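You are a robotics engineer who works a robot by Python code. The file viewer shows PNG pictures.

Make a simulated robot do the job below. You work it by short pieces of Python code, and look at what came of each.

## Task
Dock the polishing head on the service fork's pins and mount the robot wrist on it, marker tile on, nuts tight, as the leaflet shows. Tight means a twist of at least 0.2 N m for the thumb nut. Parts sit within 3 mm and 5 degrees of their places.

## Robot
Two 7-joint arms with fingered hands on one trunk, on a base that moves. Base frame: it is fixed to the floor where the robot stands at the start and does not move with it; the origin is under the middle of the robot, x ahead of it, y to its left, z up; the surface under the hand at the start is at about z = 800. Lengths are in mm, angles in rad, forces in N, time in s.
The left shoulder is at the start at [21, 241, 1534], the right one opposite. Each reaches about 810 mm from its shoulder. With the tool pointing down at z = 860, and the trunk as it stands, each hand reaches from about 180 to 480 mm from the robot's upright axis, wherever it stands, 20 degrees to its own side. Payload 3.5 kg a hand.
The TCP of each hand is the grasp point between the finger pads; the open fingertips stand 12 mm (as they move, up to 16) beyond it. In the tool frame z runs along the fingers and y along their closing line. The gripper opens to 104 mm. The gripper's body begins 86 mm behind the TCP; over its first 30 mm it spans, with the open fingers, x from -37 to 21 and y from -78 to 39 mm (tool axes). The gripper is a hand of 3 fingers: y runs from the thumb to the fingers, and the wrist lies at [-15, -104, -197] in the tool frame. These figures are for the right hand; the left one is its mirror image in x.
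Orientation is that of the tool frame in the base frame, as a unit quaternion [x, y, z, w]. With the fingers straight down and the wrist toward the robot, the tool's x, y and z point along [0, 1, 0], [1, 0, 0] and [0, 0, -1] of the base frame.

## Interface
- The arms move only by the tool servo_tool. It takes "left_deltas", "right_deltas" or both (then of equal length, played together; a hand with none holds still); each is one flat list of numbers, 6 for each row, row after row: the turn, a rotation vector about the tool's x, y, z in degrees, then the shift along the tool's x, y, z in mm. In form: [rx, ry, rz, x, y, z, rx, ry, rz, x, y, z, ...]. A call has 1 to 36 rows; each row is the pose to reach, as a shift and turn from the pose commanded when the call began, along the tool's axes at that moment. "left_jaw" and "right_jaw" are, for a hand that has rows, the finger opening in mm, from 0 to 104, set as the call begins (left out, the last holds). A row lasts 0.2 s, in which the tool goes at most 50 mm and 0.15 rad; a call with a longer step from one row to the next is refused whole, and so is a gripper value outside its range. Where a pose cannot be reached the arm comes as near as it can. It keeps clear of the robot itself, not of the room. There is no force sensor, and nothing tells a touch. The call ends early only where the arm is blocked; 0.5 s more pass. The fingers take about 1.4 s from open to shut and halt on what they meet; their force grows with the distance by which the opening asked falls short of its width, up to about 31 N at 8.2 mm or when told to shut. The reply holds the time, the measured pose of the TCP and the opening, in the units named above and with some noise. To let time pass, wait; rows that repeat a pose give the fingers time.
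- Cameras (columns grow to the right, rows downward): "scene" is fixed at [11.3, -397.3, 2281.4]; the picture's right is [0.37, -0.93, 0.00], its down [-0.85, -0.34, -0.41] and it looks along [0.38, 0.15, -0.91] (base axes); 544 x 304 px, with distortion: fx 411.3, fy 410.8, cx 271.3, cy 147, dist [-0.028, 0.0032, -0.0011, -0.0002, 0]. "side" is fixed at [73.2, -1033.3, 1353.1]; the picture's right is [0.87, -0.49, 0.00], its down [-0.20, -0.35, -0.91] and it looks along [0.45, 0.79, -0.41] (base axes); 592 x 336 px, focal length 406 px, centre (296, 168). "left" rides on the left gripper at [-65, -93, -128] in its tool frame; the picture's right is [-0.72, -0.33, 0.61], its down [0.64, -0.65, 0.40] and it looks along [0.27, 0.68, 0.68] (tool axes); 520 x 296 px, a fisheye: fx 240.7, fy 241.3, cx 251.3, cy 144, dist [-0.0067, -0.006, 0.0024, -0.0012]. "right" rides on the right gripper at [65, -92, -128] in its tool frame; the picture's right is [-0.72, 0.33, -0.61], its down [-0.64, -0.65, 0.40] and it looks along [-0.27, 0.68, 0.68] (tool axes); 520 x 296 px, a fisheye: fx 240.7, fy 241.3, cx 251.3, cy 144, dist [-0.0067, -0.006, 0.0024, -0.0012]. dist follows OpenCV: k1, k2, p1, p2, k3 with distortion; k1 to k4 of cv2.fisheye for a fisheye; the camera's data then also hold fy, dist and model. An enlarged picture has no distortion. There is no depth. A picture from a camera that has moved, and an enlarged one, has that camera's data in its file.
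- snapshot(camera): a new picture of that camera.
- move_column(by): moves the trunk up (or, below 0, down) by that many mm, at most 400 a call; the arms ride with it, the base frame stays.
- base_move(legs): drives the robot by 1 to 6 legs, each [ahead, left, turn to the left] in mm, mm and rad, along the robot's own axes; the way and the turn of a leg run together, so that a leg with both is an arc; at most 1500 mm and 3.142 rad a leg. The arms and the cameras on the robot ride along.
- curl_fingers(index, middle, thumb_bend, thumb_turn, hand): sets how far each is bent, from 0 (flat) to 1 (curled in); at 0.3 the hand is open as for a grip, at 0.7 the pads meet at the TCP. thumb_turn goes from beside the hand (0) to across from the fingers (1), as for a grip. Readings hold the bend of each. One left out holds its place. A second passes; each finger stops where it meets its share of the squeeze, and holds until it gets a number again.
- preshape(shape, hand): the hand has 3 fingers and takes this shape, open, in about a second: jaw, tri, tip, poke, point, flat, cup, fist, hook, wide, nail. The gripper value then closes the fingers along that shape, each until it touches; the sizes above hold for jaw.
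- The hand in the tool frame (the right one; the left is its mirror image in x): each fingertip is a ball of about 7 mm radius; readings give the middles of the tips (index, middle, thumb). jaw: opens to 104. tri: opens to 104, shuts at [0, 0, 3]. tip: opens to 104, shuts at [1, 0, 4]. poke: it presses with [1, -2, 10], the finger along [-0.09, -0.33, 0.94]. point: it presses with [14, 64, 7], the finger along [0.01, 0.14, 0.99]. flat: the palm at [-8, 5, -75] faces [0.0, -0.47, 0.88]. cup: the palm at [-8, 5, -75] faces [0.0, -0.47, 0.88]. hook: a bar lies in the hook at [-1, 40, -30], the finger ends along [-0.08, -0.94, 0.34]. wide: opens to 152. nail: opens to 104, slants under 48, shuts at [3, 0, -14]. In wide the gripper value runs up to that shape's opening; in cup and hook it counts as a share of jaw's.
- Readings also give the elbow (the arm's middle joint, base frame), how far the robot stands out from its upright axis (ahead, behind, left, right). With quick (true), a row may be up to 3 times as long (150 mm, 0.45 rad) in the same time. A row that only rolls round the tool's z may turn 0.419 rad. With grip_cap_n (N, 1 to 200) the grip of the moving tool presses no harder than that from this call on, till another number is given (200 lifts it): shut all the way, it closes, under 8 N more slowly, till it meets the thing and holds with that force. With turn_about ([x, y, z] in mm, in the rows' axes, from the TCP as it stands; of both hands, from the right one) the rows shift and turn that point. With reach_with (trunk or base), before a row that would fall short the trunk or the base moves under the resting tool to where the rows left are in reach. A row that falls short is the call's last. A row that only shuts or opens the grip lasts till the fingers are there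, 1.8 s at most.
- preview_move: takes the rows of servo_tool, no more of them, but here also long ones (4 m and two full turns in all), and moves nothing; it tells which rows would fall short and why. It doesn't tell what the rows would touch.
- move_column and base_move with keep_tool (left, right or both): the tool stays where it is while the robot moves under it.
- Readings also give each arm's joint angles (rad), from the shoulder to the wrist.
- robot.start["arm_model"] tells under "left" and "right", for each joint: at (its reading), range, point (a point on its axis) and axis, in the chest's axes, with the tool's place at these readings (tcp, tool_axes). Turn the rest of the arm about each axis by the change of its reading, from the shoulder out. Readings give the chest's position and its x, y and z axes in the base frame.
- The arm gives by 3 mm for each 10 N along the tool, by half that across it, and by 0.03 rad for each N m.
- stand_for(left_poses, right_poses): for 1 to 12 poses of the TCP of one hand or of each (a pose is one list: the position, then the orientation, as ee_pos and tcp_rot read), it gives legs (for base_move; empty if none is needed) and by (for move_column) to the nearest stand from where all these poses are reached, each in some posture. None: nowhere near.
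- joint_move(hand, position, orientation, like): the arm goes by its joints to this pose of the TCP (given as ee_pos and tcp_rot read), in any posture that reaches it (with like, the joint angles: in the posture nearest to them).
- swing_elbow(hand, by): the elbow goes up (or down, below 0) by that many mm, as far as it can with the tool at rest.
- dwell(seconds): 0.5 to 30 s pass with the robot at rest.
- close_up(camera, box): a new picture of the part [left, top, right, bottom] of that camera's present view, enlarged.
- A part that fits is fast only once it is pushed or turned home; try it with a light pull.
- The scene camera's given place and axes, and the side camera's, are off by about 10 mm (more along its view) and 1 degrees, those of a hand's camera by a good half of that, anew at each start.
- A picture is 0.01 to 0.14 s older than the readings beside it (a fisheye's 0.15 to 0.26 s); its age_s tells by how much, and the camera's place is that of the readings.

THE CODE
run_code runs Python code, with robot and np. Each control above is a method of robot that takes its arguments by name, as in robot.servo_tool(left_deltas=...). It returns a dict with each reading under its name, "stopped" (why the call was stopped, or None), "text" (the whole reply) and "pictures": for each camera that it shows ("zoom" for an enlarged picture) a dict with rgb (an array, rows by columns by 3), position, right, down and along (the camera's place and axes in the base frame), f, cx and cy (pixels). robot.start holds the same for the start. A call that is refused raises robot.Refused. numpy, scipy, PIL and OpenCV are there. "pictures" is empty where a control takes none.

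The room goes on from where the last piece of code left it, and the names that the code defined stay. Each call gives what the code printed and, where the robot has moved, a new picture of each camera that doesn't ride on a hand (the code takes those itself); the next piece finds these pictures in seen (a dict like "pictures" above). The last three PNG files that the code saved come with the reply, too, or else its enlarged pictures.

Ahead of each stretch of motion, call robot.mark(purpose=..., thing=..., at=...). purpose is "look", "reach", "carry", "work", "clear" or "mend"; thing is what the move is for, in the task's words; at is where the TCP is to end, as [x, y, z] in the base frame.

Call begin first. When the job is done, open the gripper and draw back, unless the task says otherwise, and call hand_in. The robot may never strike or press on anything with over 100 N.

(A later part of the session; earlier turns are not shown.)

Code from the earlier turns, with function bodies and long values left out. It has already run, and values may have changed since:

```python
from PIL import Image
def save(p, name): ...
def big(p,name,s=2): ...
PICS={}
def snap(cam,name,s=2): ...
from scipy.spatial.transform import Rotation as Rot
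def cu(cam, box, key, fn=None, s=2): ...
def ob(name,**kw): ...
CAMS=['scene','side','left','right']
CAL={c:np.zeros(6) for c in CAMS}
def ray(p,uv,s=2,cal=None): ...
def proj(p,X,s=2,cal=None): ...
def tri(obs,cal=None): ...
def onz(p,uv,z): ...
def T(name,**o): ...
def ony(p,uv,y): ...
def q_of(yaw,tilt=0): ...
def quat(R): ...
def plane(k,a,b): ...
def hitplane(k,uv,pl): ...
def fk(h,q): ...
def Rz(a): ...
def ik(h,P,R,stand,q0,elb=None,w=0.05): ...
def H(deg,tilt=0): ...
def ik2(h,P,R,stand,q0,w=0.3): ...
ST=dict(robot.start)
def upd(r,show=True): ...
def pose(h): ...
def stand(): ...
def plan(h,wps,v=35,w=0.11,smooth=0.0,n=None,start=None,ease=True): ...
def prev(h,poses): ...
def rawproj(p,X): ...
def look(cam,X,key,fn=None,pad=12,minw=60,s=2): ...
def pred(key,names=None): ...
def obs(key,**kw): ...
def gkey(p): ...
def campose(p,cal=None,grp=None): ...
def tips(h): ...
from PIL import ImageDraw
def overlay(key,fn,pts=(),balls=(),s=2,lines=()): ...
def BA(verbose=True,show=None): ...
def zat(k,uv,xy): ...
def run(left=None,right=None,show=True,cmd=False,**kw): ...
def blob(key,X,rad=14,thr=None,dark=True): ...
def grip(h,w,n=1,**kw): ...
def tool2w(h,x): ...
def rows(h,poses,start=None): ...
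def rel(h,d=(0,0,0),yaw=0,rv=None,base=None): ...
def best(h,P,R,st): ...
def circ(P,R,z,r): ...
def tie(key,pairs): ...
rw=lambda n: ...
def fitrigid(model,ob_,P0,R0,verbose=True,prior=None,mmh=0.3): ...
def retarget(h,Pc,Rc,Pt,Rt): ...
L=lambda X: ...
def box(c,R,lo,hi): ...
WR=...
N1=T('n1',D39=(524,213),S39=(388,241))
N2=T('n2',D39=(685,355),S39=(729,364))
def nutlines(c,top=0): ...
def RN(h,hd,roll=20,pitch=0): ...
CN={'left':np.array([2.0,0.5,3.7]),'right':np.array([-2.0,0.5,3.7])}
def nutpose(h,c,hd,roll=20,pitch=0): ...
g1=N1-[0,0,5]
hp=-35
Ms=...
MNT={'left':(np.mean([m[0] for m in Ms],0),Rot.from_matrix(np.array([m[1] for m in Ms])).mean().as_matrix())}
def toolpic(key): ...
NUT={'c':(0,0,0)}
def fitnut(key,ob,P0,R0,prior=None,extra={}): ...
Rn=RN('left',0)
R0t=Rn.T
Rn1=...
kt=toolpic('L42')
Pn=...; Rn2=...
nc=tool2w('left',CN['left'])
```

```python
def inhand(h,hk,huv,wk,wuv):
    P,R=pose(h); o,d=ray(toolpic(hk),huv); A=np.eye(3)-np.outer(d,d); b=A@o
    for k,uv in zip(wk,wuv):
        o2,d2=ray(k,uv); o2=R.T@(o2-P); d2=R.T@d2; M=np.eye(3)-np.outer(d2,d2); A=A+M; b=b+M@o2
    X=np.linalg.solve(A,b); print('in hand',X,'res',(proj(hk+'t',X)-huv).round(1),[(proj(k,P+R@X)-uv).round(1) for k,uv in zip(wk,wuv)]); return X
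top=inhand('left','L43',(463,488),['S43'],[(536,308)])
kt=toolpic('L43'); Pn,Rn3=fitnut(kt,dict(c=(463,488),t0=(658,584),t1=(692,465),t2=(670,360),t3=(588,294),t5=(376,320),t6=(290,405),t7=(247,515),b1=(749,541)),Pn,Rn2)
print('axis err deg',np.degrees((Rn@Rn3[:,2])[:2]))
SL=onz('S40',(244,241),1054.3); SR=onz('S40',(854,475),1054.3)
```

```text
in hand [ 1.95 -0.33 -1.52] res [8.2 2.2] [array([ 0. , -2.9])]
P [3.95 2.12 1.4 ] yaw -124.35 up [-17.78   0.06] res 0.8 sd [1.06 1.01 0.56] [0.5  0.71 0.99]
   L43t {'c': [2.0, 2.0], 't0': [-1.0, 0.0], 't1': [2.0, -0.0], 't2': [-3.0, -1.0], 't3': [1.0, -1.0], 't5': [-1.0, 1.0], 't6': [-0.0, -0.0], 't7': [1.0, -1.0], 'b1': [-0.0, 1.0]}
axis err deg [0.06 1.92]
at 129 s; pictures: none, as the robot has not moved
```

```python
ROLL=18
top=np.array([2.2,-0.1,-1.3]); ax=RN('left',0,ROLL).T@np.array([0,0,1.])
NB={'left':top-17.5*ax}; print(NB)
def nb_pose(h,b,hd,roll=None):
    R=RN(h,hd,ROLL if roll is None else roll); return (np.array(b,float)-R@NB[h],R)
wp=[((488,140,1040),RN('left',-15,ROLL)),nb_pose('left',SL+[3,45,32],22),nb_pose('left',SL+[0,0,26],38),nb_pose('left',SL+[0,0,12],40)]
pl=plan('left',wp,v=24,w=0.12,smooth=0.5); print(len(pl))
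stroke=[nb_pose('left',SL+[0,0,-2],a) for a in np.linspace(40,-45,12)]
r=prev('left',pl+stroke)
assert 'every row' in r['text']
robot.mark(purpose='carry',thing='thumb nut',at=list(nb_pose('left',SL,40)[0]))
run(left=pl); print(ST['left_fingertips'])
nc=tool2w('left',CN['left'])
look('left',[nc,SL-[0,0,10]]+tips('left'),'L44','a.png',pad=20)
look('side',[nc,SL-[0,0,10],nc+[0,0,100]]+tips('left'),'D44','b.png',pad=6,minw=45)
look('scene',[nc,SL]+tips('left'),'S44','c.png',pad=14,minw=45)
```

```text
{'left': array([ 7.61, -0.1 , 15.34])}
15
every row is in reach
left fingertips at the last pose, as now bent (base frame): [[473.0, -45.0, 1068.0], [486.0, -35.0, 1063.0], [454.0, -18.0, 1068.0]]
t 132.5 stopped None
left [ 470.3  -30.4 1083.7] hd 40.19 z [ 19.4 -23.  -95.4] w 16.7 q [-0.17  0.35 -0.16  2.3  -0.25 -1.62  1.39] elb [ 143.  130. 1169.]
right [ 203.9 -605.7 1114. ] hd -20.11 z [   0.    0. -100.] w 103.9 q [ 0.02  1.55 -0.66  2.44  0.34 -0.92  1.34] elb [-118. -714. 1428.]
[[-6.0, 10.5, 2.8], [11.9, 17.7, 4.5], [-1.8, -15.1, 2.5]]
at 133 s; pictures: scene, side, a.png, b.png, c.png
```

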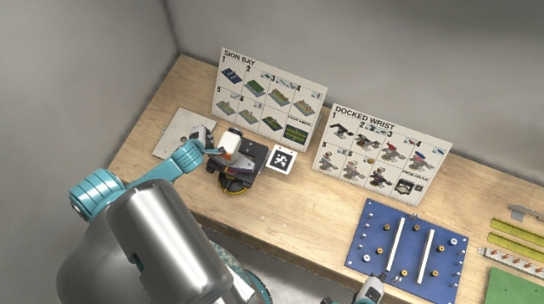

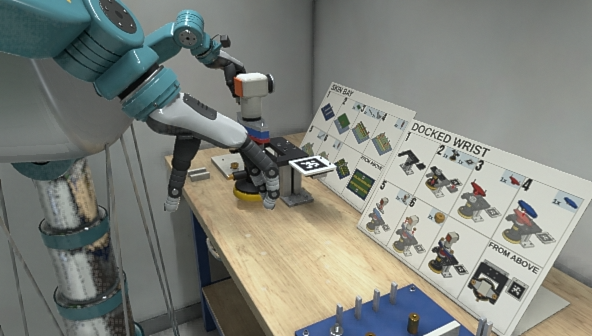

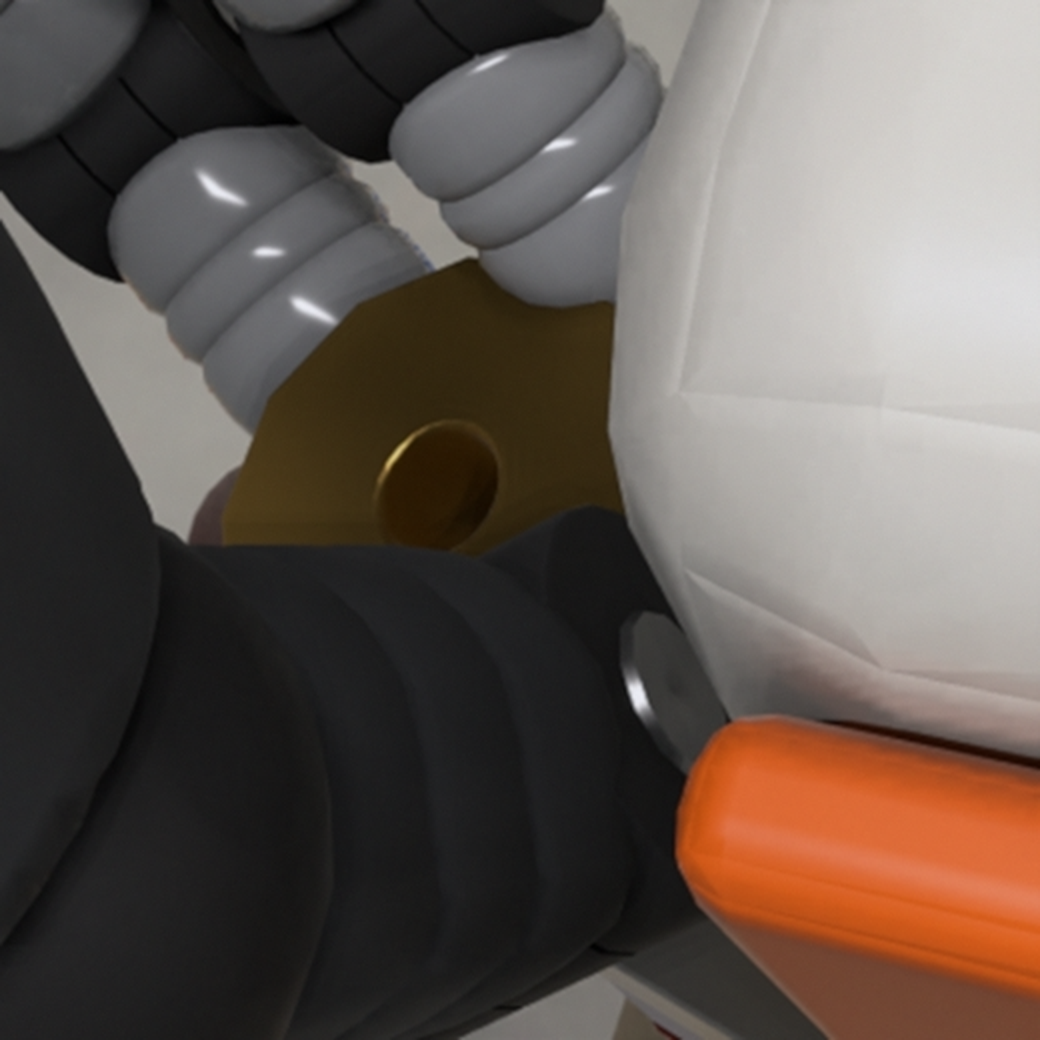

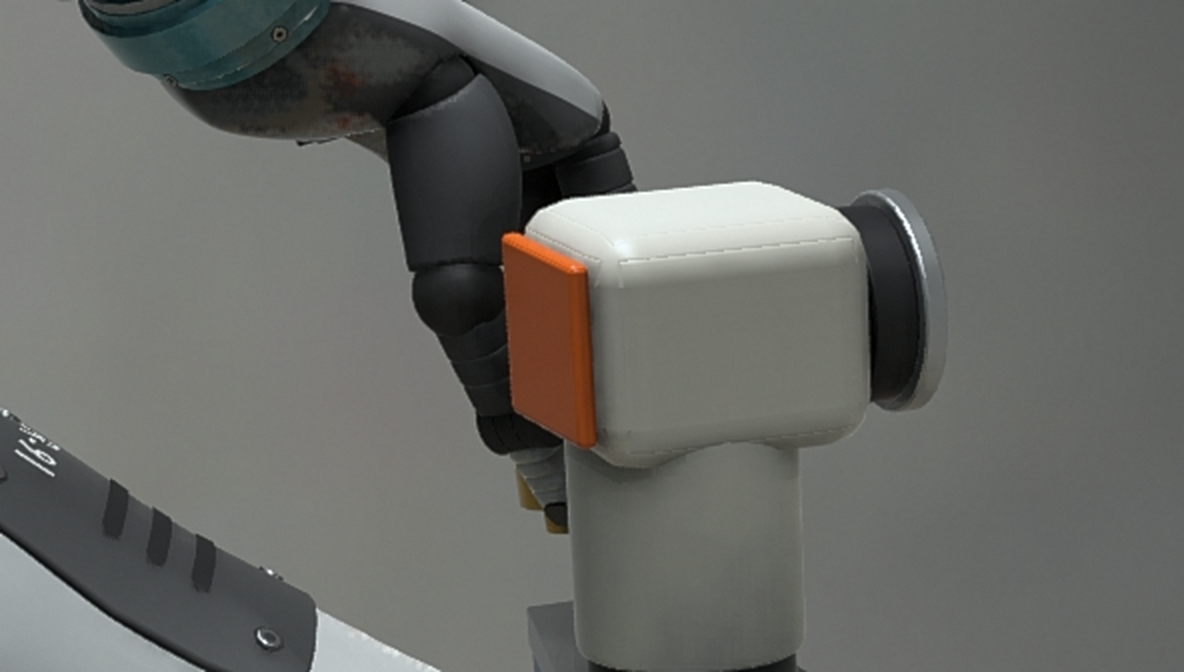

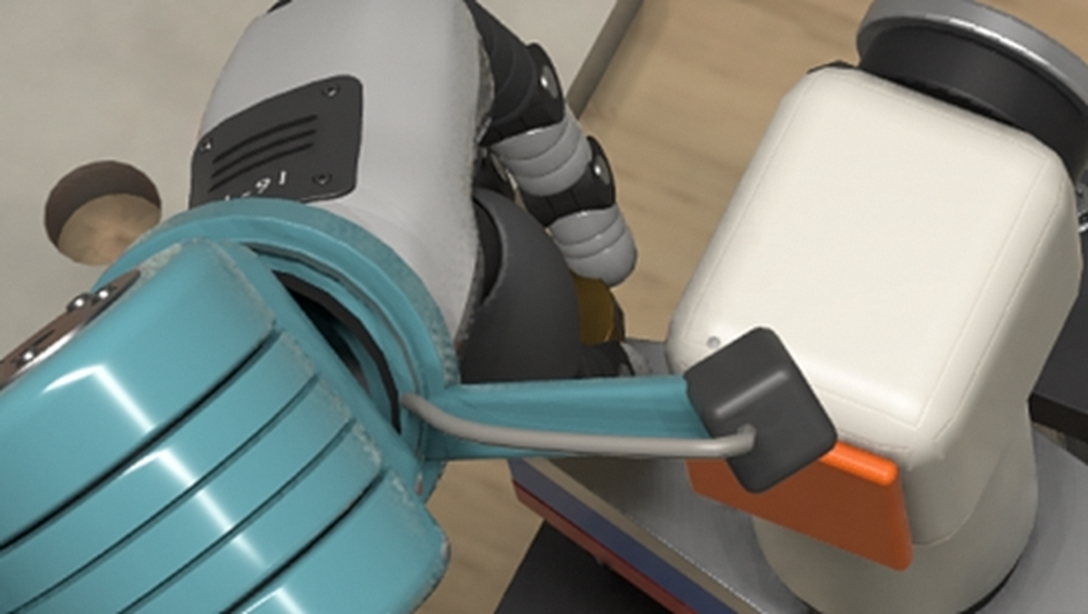

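```python
kt=toolpic('L44'); Pn4,Rn4=fitrigid(NUT,{kt:dict(c=(437,487),t4=(470,258),t5=(358,303),t6=(268,397),t7=(222,525))},Pn,Rn3,mmh=0.1,prior=6)
P,R=pose('left'); print('axis err deg (world)',np.degrees((R@Rn4[:,2])[:2]))
o,d=ray('L43t',(463,488)); o4,d4=ray('L44t',(437,487)); dep=np.linalg.norm(top-o); print(o+d*dep,o4+d4*dep)
p=look('side',[nc,SL-[0,0,10]],'D45',pad=4,minw=30)
ct=P+R@(o4+d4*dep)
overlay('D45','a.png',lines=nutlines(ct)+[circ(SL,np.eye(3),0,3)],balls=[(t,7) for t in tips('left')])
look('left',[nc,SL-[0,0,10]]+tips('left'),'L45',pad=20); overlay(toolpic('L45'),'b.png',balls=[(np.array(t),6.7) for t in ST['left_fingertips']],lines=[circ(o4+d4*dep,Rn4,0,13.7),circ(o4+d4*dep,Rn4,0,3.6)])
look('scene',[nc,SL]+tips('left'),'S45',pad=6,minw=30); overlay('S45','c.png',lines=nutlines(ct)+[circ(SL,np.eye(3),0,3)],balls=[(t,7) for t in tips('left')])
print(ct,SL)
```

```text
P [ 5.2   0.18 -2.13] yaw -123.99 up [-11.04   3.28] res 1.2 sd [1.84 1.84 1.31] [1.2  1.57 2.08]
   L44t {'c': [2.0, 2.0], 't4': [-1.0, -2.0], 't5': [0.0, 2.0], 't6': [0.0, 3.0], 't7': [-1.0, -5.0]}
axis err deg (world) [-1.6   6.97]
[ 2.36  0.11 -1.54] [ 4.89 -0.16 -2.78]
[ 466.63  -26.3  1084.88] [ 468.97  -27.71 1054.3 ]
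at 133 s; pictures: a.png, b.png, c.png
```

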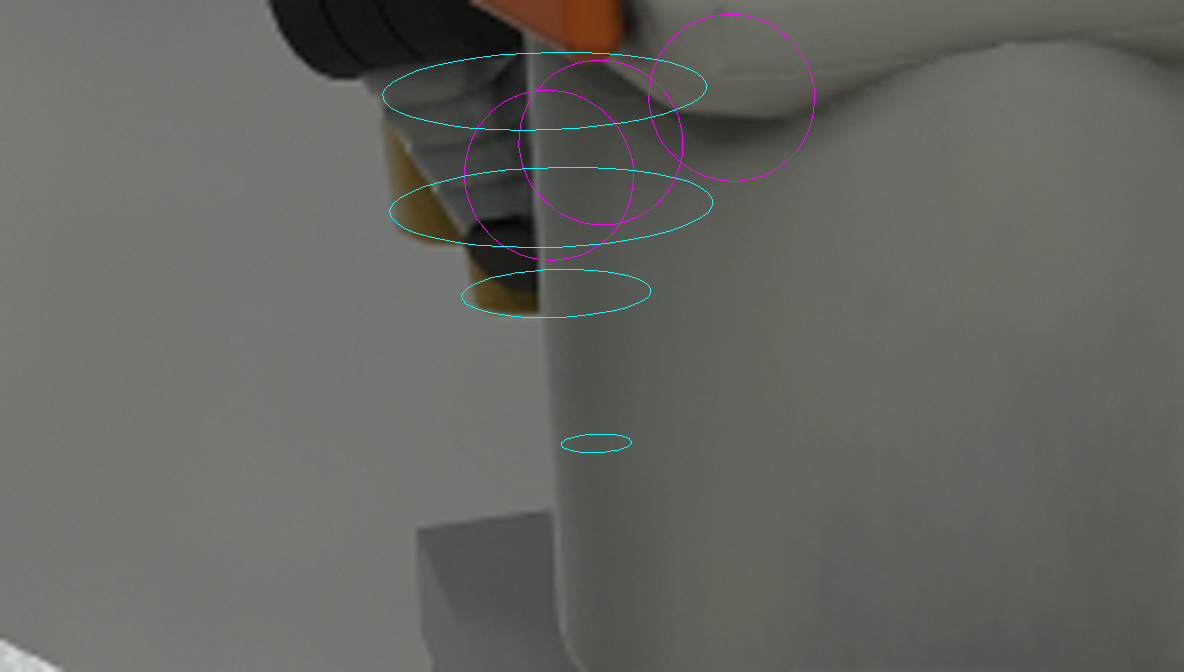

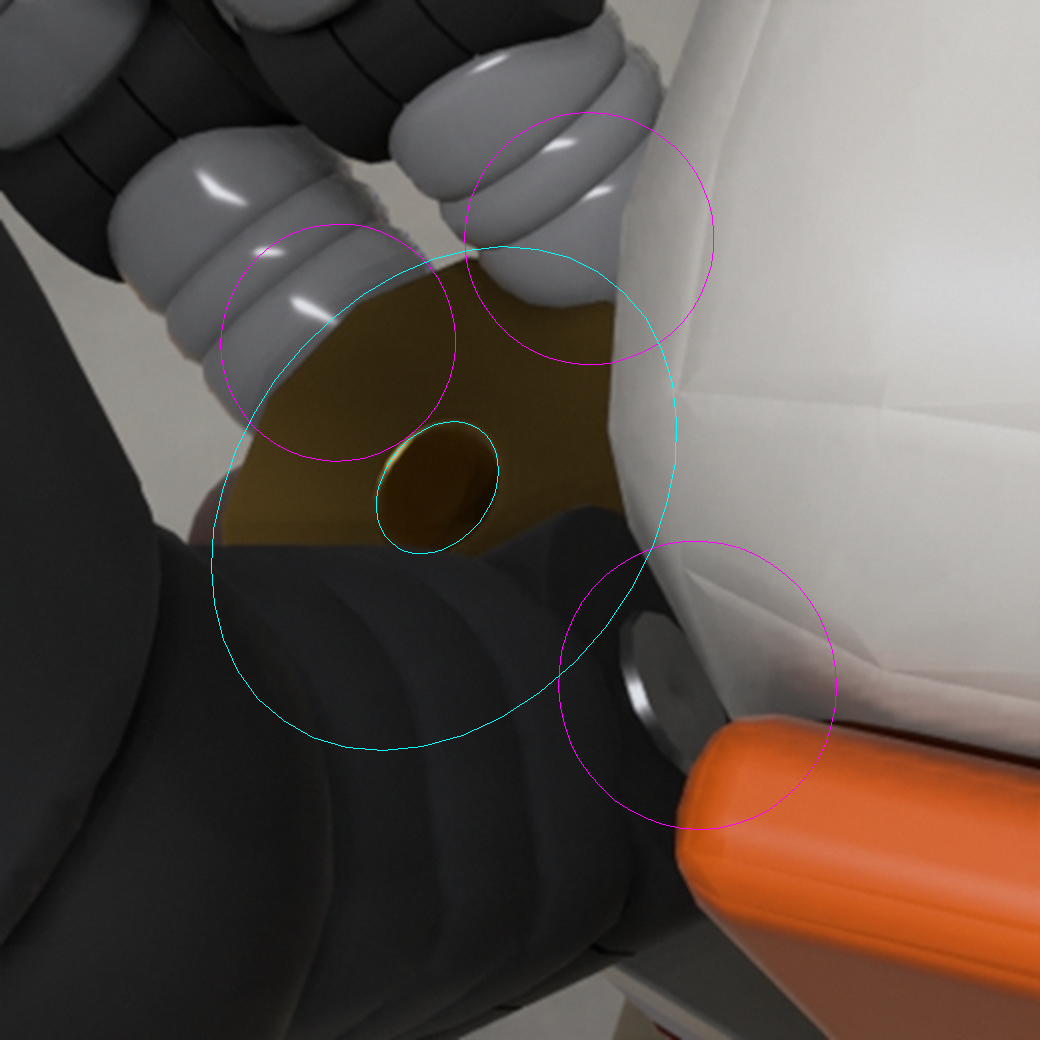

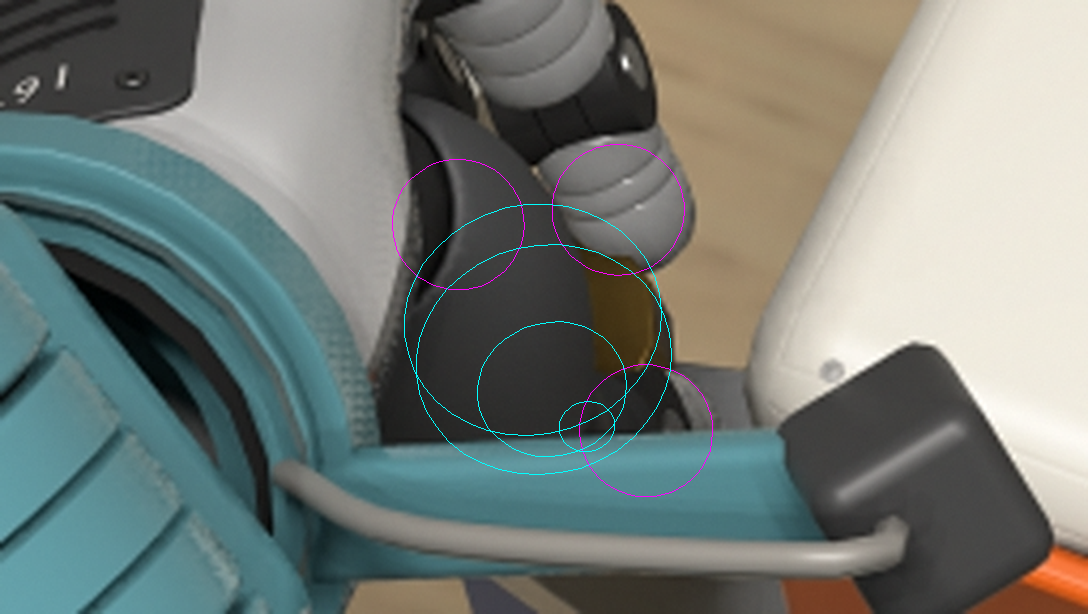

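```python
top=np.array([466.6,-26.3,1084.9])
look('side',[top+[0,0,25],SL-[0,0,15]],'D50',None,pad=16,minw=90)
look('scene',[top+[0,0,25],SL-[0,0,15]],'S50',None,pad=16,minw=90)
look('left',[top+[0,0,25],SL-[0,0,15]],'L50',None,pad=50,minw=150)
for k in('D50','S50','L50'): overlay(k,k+'.png',pts=[SL],lines=nutlines(top))
```

```text
at 133 s; pictures: D50.png, S50.png, L50.png
```

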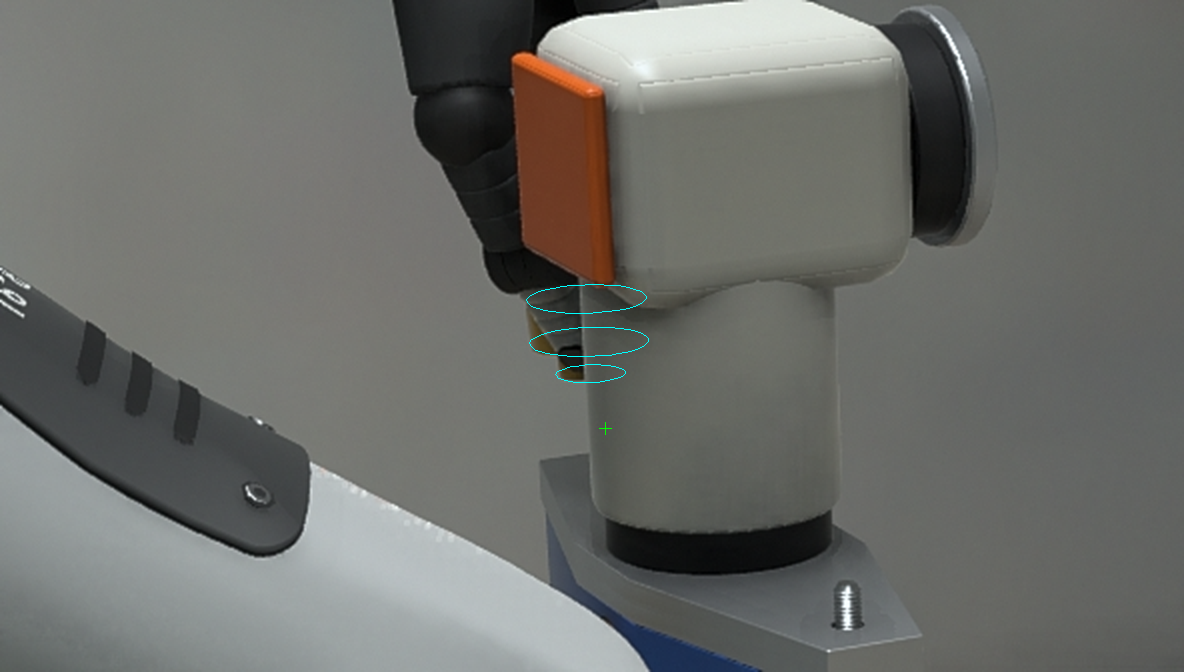

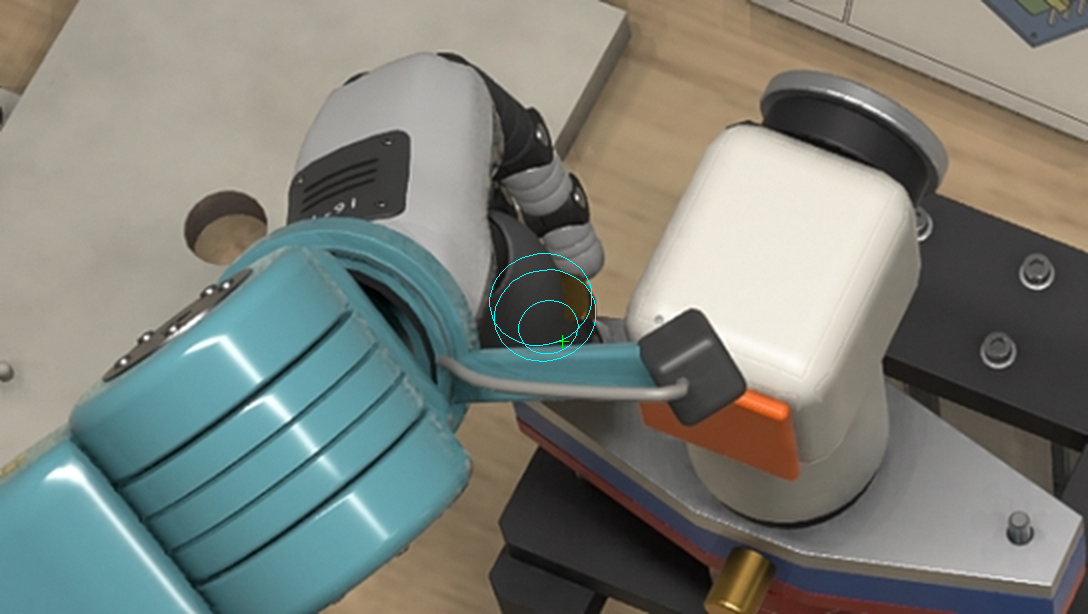

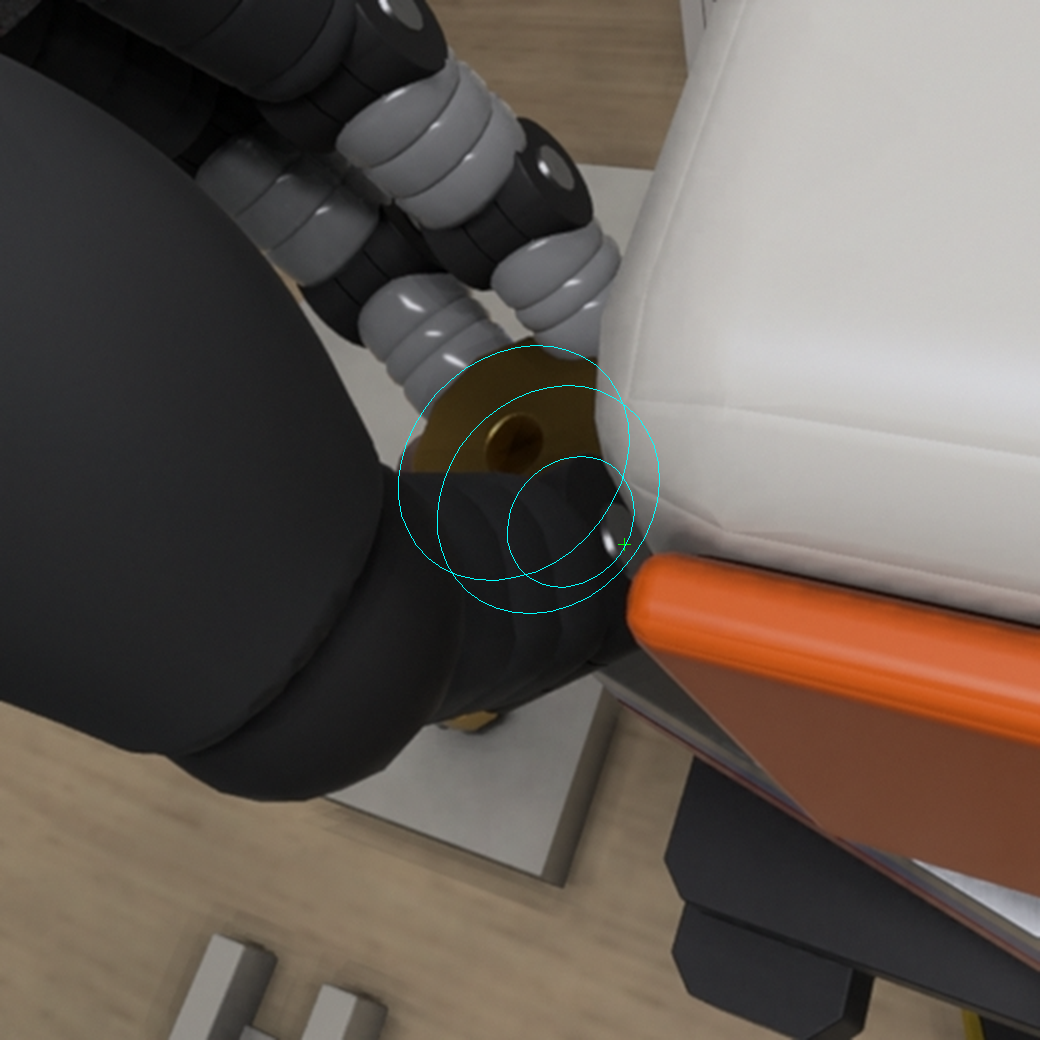

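```python
def crop(key,X,half,fn,s=8,lines=(),pts=(),gam=0.7):
    p=PICS[key]; u,v=proj(key,np.array(X,float)); u0,v0=int(u-half),int(v-half)
    a=(255*(np.asarray(p['rgb'])/255.)**gam).astype(np.uint8)
    im=Image.fromarray(a).crop((u0,v0,u0+2*half,v0+2*half)).resize((2*half*s,2*half*s),Image.BICUBIC); d=ImageDraw.Draw(im)
    f=lambda uv:((np.array(uv)-[u0,v0]+0.5)*s)
    for L in lines: d.line([tuple(f(x)) for x in proj(key,np.array(L))],fill=(0,255,255))
    for X in pts:
        a,b=f(proj(key,np.array(X,float))); d.line([a-6,b,a+6,b],fill=(0,255,0)); d.line([a,b-6,a,b+6],fill=(0,255,0))
    im.save(fn); return u0,v0
print(NUT)
crop('D50',top-[0,0,10],55,'a.png',lines=nutlines(top))
crop('S50',top-[0,0,5],50,'b.png',lines=nutlines(top))
crop('L50',top-[0,0,0],110,'c.png',s=4,gam=0.55)
```

```text
{'c': (0, 0, 0), 't0': (np.float64(13.55), np.float64(0.0), 0), 'b0': (np.float64(13.55), np.float64(0.0), -10), 't1': (np.float64(11.734644221279146), np.float64(6.7749999999999995), 0), 'b1': (np.float64(11.734644221279146), np.float64(6.7749999999999995), -10), 't2': (np.float64(6.775000000000002), np.float64(11.734644221279144), 0), 'b2': (np.float64(6.775000000000002), np.float64(11.734644221279144), -10), 't3': (np.float64(8.296982064223319e-16), np.float64(13.55), 0), 'b3': (np.float64(8.296982064223319e-16), np.float64(13.55), -10), 't4': (np.float64(-6.774999999999998), np.float64(11.734644221279146), 0), 'b4': (np.float64(-6.774999999999998), np.float64(11.734644221279146), -10), 't5': (np.float64(-11.734644221279146), np.float64(6.7749999999999995), 0), 'b5': (np.float64(-11.734644221279146), np.float64(6.7749999999999995), -10), 't6': (np.float64(-13.55), np.float64(1.6593964128446637e-15), 0), 'b6': (np.float64(-13.55), np.float64(1.6593964128446637e-15), -10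), 't7': (np.float64(-11.734644221279147), np.float64(-6.774999999999997), 0), 'b7': (np.float64(-11.734644221279147), np.float64(-6.774999999999997), -10), 't8': (np.float64(-6.775000000000007), np.float64(-11.73464422127914), 0), 'b8': (np.float64(-6.775000000000007), np.float64(-11.73464422127914), -10), 't9': (np.float64(-2.4890946192669955e-15), np.float64(-13.55), 0), 'b9': (np.float64(-2.4890946192669955e-15), np.float64(-13.55), -10), 't10': (np.float64(6.775000000000002), np.float64(-11.734644221279144), 0), 'b10': (np.float64(6.775000000000002), np.float64(-11.734644221279144), -10), 't11': (np.float64(11.73464422127914), np.float64(-6.775000000000007), 0), 'b11': (np.float64(11.73464422127914), np.float64(-6.775000000000007), -10)}
at 133 s; pictures: a.png, b.png, c.png
```

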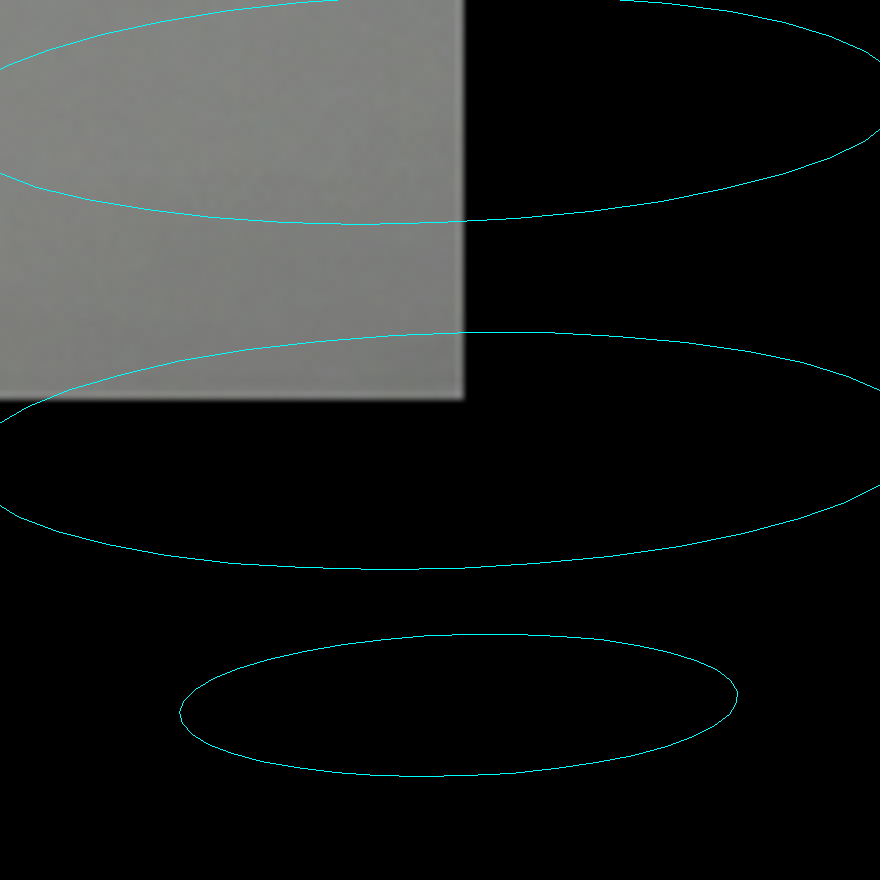

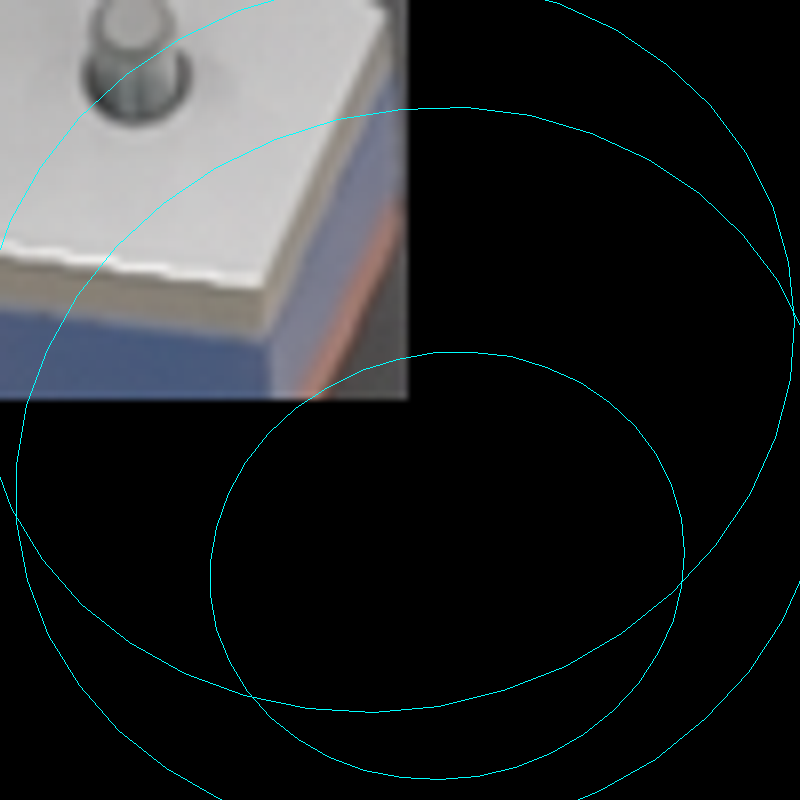

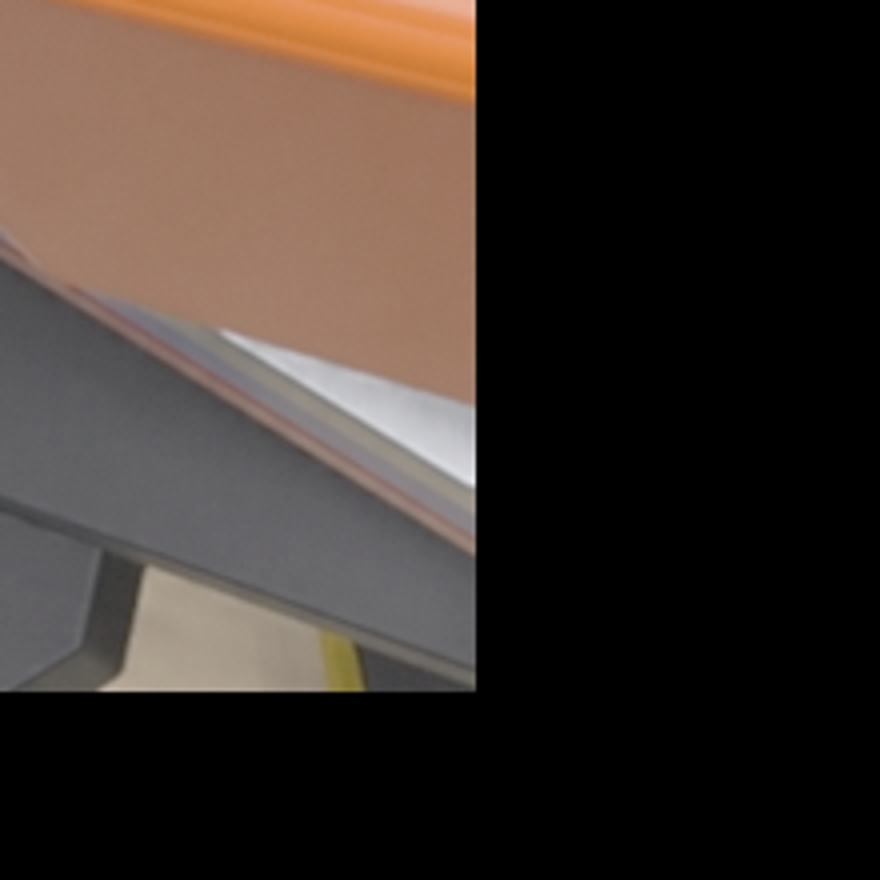

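```python
def crop(key,X,half,fn,s=8,lines=(),pts=(),gam=0.7):
    p=PICS[key]; u,v=proj(key,np.array(X,float),1); u0,v0=int(u-half),int(v-half)
    a=(255*(np.asarray(p['rgb'])/255.)**gam).astype(np.uint8)
    im=Image.fromarray(a).crop((u0,v0,u0+2*half,v0+2*half)).resize((2*half*s,2*half*s),Image.BICUBIC); d=ImageDraw.Draw(im)
    f=lambda uv:((np.array(uv)-[u0,v0]+0.5)*s)
    for L in lines: d.line([tuple(f(x)) for x in proj(key,np.array(L),1)],fill=(0,255,255))
    for X in pts:
        a,b=f(proj(key,np.array(X,float),1)); d.line([a-6,b,a+6,b],fill=(0,255,0)); d.line([a,b-6,a,b+6],fill=(0,255,0))
    im.save(fn); CROP[fn]=(key,u0,v0,s); return u0,v0
CROP={}
def uncrop(fn,x,y):
    key,u0,v0,s=CROP[fn]; return ((np.array([x,y])/s-0.5+[u0,v0])+.5)*2-.5
crop('D50',top-[0,0,10],45,'a.png',s=10,lines=nutlines(top))
crop('S50',top-[0,0,5],45,'b.png',s=10,lines=nutlines(top))
crop('L50',top-[0,0,0],90,'c.png',s=5,gam=0.55)
```

```text
at 133 s; pictures: a.png, b.png, c.png
```

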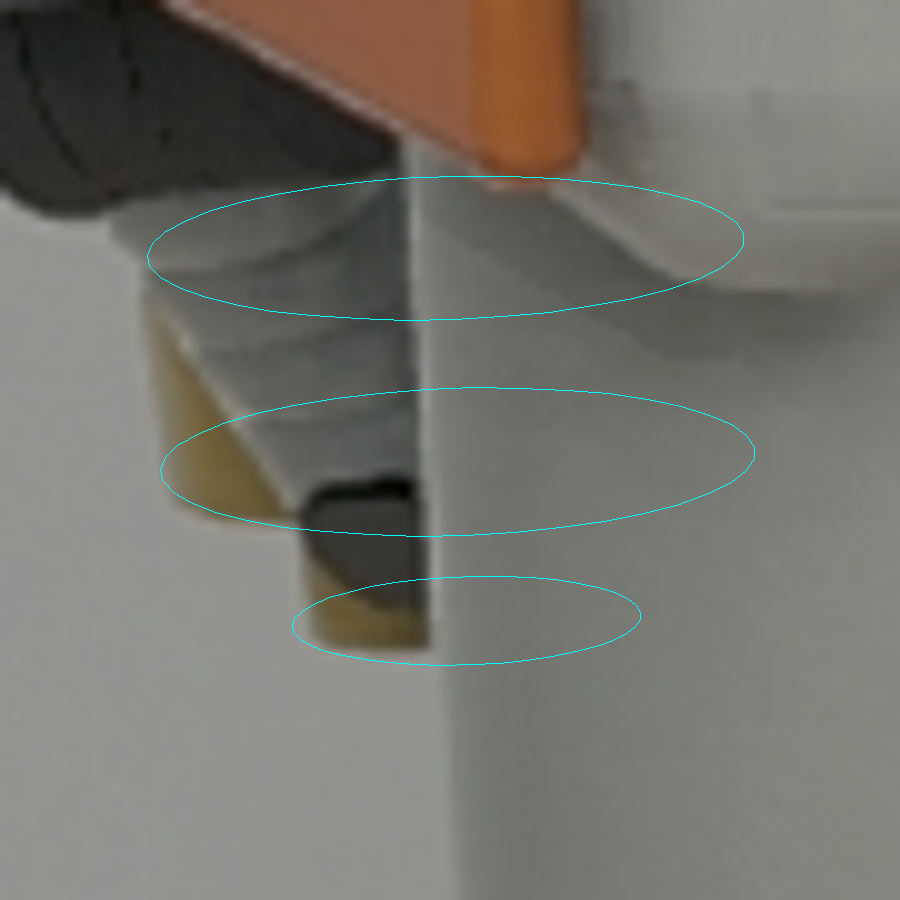

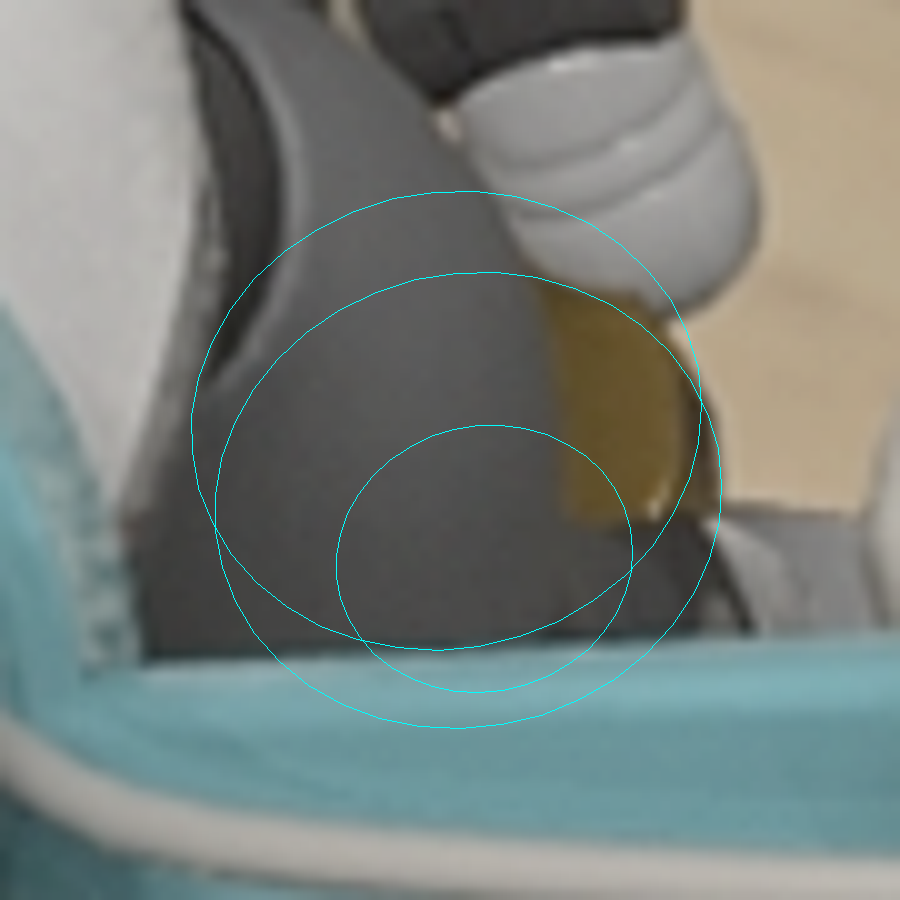

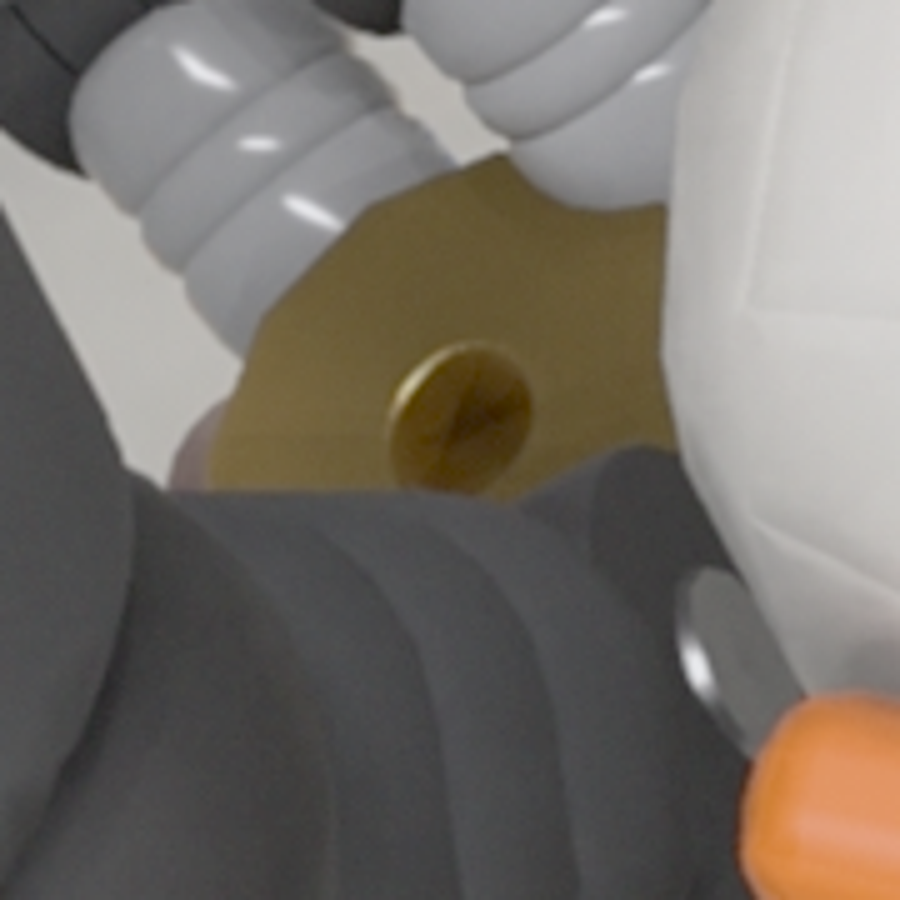

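```python
P,R=pose('left')
def onplane_tool(key,uv,xt):
    o,d=ray(key,uv); o=R.T@(o-P); d=R.T@d; t=(xt-o[0])/d[0]; return o+t*d
for n,uv in dict(tip=(572,345),j1=(515,262),j2=(465,122),up=(455,5)).items(): print(n,onplane_tool('D50',uv,-2))
for n,uv,k in [('idx_tip',(580,262),'S50'),('idx_j1',(566,205),'S50'),('idx_j2',(520,130),'S50')]: print(n,onplane_tool(k,uv,-6))
print(WR)
```

```text
tip [ -2.   -24.23   3.79]
j1 [ -2.   -36.06 -18.21]
j2 [ -2.   -37.23 -50.23]
up [ -2.   -25.57 -74.27]
idx_tip [-6.    9.77  5.87]
idx_j1 [-6.   29.28  9.42]
idx_j2 [ -6.    44.71 -11.37]
{'hL': (0, 68.2, 0), 'hR': (0, -68.2, 0), 'cNR': (-10.9, -82.1, 0), 'cFR': (10.9, -82.1, 0), 'cFL': (10.9, 82.1, 0), 'cNL': (-10.9, 82.1, 0), 'oTL': (-32.2, 20.4, 107), 'oTR': (-32.2, -20.4, 107), 'oBR': (-32.2, -20.4, 66.8)}
at 133 s; pictures: none, as the robot has not moved
```

```python
WC=np.array([467.5,-95.9,0])
def wsdf(X):
    X=np.atleast_2d(X)-WC
    q=np.abs(X-[2,0,1130])-np.array([36,27,28])+5
    d1=np.linalg.norm(np.maximum(q,0),axis=1)+np.minimum(q.max(1),0)-5
    a=np.stack([np.hypot(X[:,0],X[:,1])-27,np.abs(X[:,2]-1074)-30],1); d2=np.linalg.norm(np.maximum(a,0),axis=1)+np.minimum(a.max(1),0)
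    a=np.stack([np.hypot(X[:,1],X[:,2]-1131)-27,np.abs(X[:,0]-50)-12],1); d3=np.linalg.norm(np.maximum(a,0),axis=1)+np.minimum(a.max(1),0)
    return np.minimum(np.minimum(d1,d2),d3)
def hballs(h,ex=0):
    # left-hand frame; ex = extra opening per side
    B=[((-2,-19-ex,2),7.5),((-2,-27-ex,-8),8.5),((-2,-35-ex*.9,-18),9.5),((-2,-37-ex*.7,-34),10.5),((-2,-37-ex*.45,-50),12.5),((-2,-32-ex*.2,-62),13),((-2,-26,-76),15),
       ((-6,19+ex,3),7.5),((-6,31+ex*.9,-12),9),((-7,42+ex*.6,-35),10),((-8,40+ex*.2,-62),12),((-8,28,-80),14),
       ((12,19+ex,4),7.5),((13,31+ex*.9,-12),9),((14,42+ex*.6,-35),10),((14,40+ex*.2,-62),12),((14,28,-80),14),
       ((-4,0,-92),17),((-4,-30,-100),17),((0,-50,-118),20),((15,0,-92),17),((18,-30,-105),19),((10,-80,-165),42),((-65,-93,-128),20),((-45,-90,-138),12)]
    C=np.array([b[0] for b in B],float); r=np.array([b[1] for b in B],float)
    if h=='right': C[:,0]*=-1
    return C,r
def clr(h,P,R,ex=0):
    C,r=hballs(h,ex); d=wsdf(P+C@R.T)-r; i=d.argmin(); return round(d[i],1),i
P,R=pose('left'); print('now',clr('left',P,R))
def tiltR(tx,ty):
    n=np.array([np.tan(np.radians(tx)),np.tan(np.radians(ty)),1]); n/=np.linalg.norm(n); a=np.cross([0,0,1],n); return Rot.from_rotvec(a/np.linalg.norm(a)*np.arccos(n[2])).as_matrix()
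Rn=tiltR(-1.4,6.3); topn=np.array([466.3,-26.0,1084.9]); botn=topn-17.5*Rn[:,2]; print('bottom',botn)
crop('D50',top-[0,0,10],45,'a.png',s=10,lines=[circ(topn,Rn,0,13.5),circ(topn,Rn,-10,13.5),circ(topn,Rn,-17.5,8)])
crop('S50',top-[0,0,5],45,'b.png',s=10,lines=[circ(topn,Rn,0,13.5),circ(topn,Rn,-10,13.5),circ(topn,Rn,-17.5,8)])
for yaw in (0,-10,-20,-40,-60,-80,-100):
    for zb in (1054,1044):
        Pt,Rt=retarget('left',botn,Rn,np.array([SL[0],SL[1],zb]),Rz(np.radians(yaw)))
        q,e,pts_,m=ik2('left',Pt,Rt,stand(),np.array(ST['left_joint angles']))
        print(yaw,zb,clr('left',Pt,Rt),clr('left',Pt,Rt,6),q.round(2),round(e,1),round(m,2))
```

```text
now (np.float64(9.7), np.int64(2))
bottom [ 466.72  -27.92 1067.51]
0 1054 (np.float64(5.4), np.int64(4)) (np.float64(3.6), np.int64(3)) [-0.16  0.08 -0.08  2.22 -0.48 -1.57  1.1 ] 0.0 0.29
0 1044 (np.float64(5.4), np.int64(4)) (np.float64(3.8), np.int64(4)) [-0.17  0.15 -0.12  2.19 -0.46 -1.56  1.19] 0.0 0.32
-10 1054 (np.float64(11.5), np.int64(3)) (np.float64(10.1), np.int64(3)) [-0.17  0.4  -0.2   2.26 -0.24 -1.56  1.25] 0.0 0.26
-10 1044 (np.float64(11.6), np.int64(4)) (np.float64(10.7), np.int64(4)) [-0.18  0.43 -0.23  2.23 -0.24 -1.53  1.29] 0.0 0.29
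-20 1054 (np.float64(17.7), np.int64(3)) (np.float64(17.2), np.int64(3)) [-0.21  0.52 -0.19  2.27 -0.09 -1.44  1.2 ] 0.0 0.24
-20 1044 (np.float64(18.3), np.int64(4)) (np.float64(18.0), np.int64(4)) [-0.22  0.52 -0.2   2.25 -0.1  -1.41  1.21] 0.0 0.27
-40 1054 (np.float64(25.2), np.int64(7)) (np.float64(27.5), np.int64(7)) [-0.28  0.74 -0.14  2.26  0.22 -1.17  1.01] 0.0 0.25
-40 1044 (np.float64(25.2), np.int64(7)) (np.float64(27.5), np.int64(7)) [-0.28  0.74 -0.16  2.23  0.2  -1.14  1.02] 0.0 0.28
-60 1054 (np.float64(12.6), np.int64(9)) (np.float64(12.2), np.int64(9)) [-0.29  0.97 -0.15  2.18  0.56 -0.87  0.74] 0.0 0.33
-60 1044 (np.float64(14.2), np.int64(9)) (np.float64(13.7), np.int64(9)) [-0.28  0.99 -0.19  2.15  0.53 -0.84  0.77] 0.0 0.36
-80 1054 (np.float64(1.0), np.int64(9)) (np.float64(-1.3), np.int64(9)) [-0.24  1.   -0.11  2.05  1.04 -0.81  0.12] 0.0 0.46
-80 1044 (np.float64(3.6), np.int64(9)) (np.float64(1.6), np.int64(9)) [-0.25  0.89 -0.05  2.02  1.02 -0.88  0.03] 0.0 0.49
-100 1054 (np.float64(-6.5), np.int64(9)) (np.float64(-9.6), np.int64(9)) [-0.07  1.04 -0.22  1.89  1.45 -0.9  -0.43] 0.0 0.62
-100 1044 (np.float64(-3.3), np.int64(10)) (np.float64(-4.3), np.int64(10)) [-0.08  0.99 -0.19  1.86  1.42 -0.93 -0.46] 0.0 0.65
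at 133 s; pictures: a.png, b.png
```

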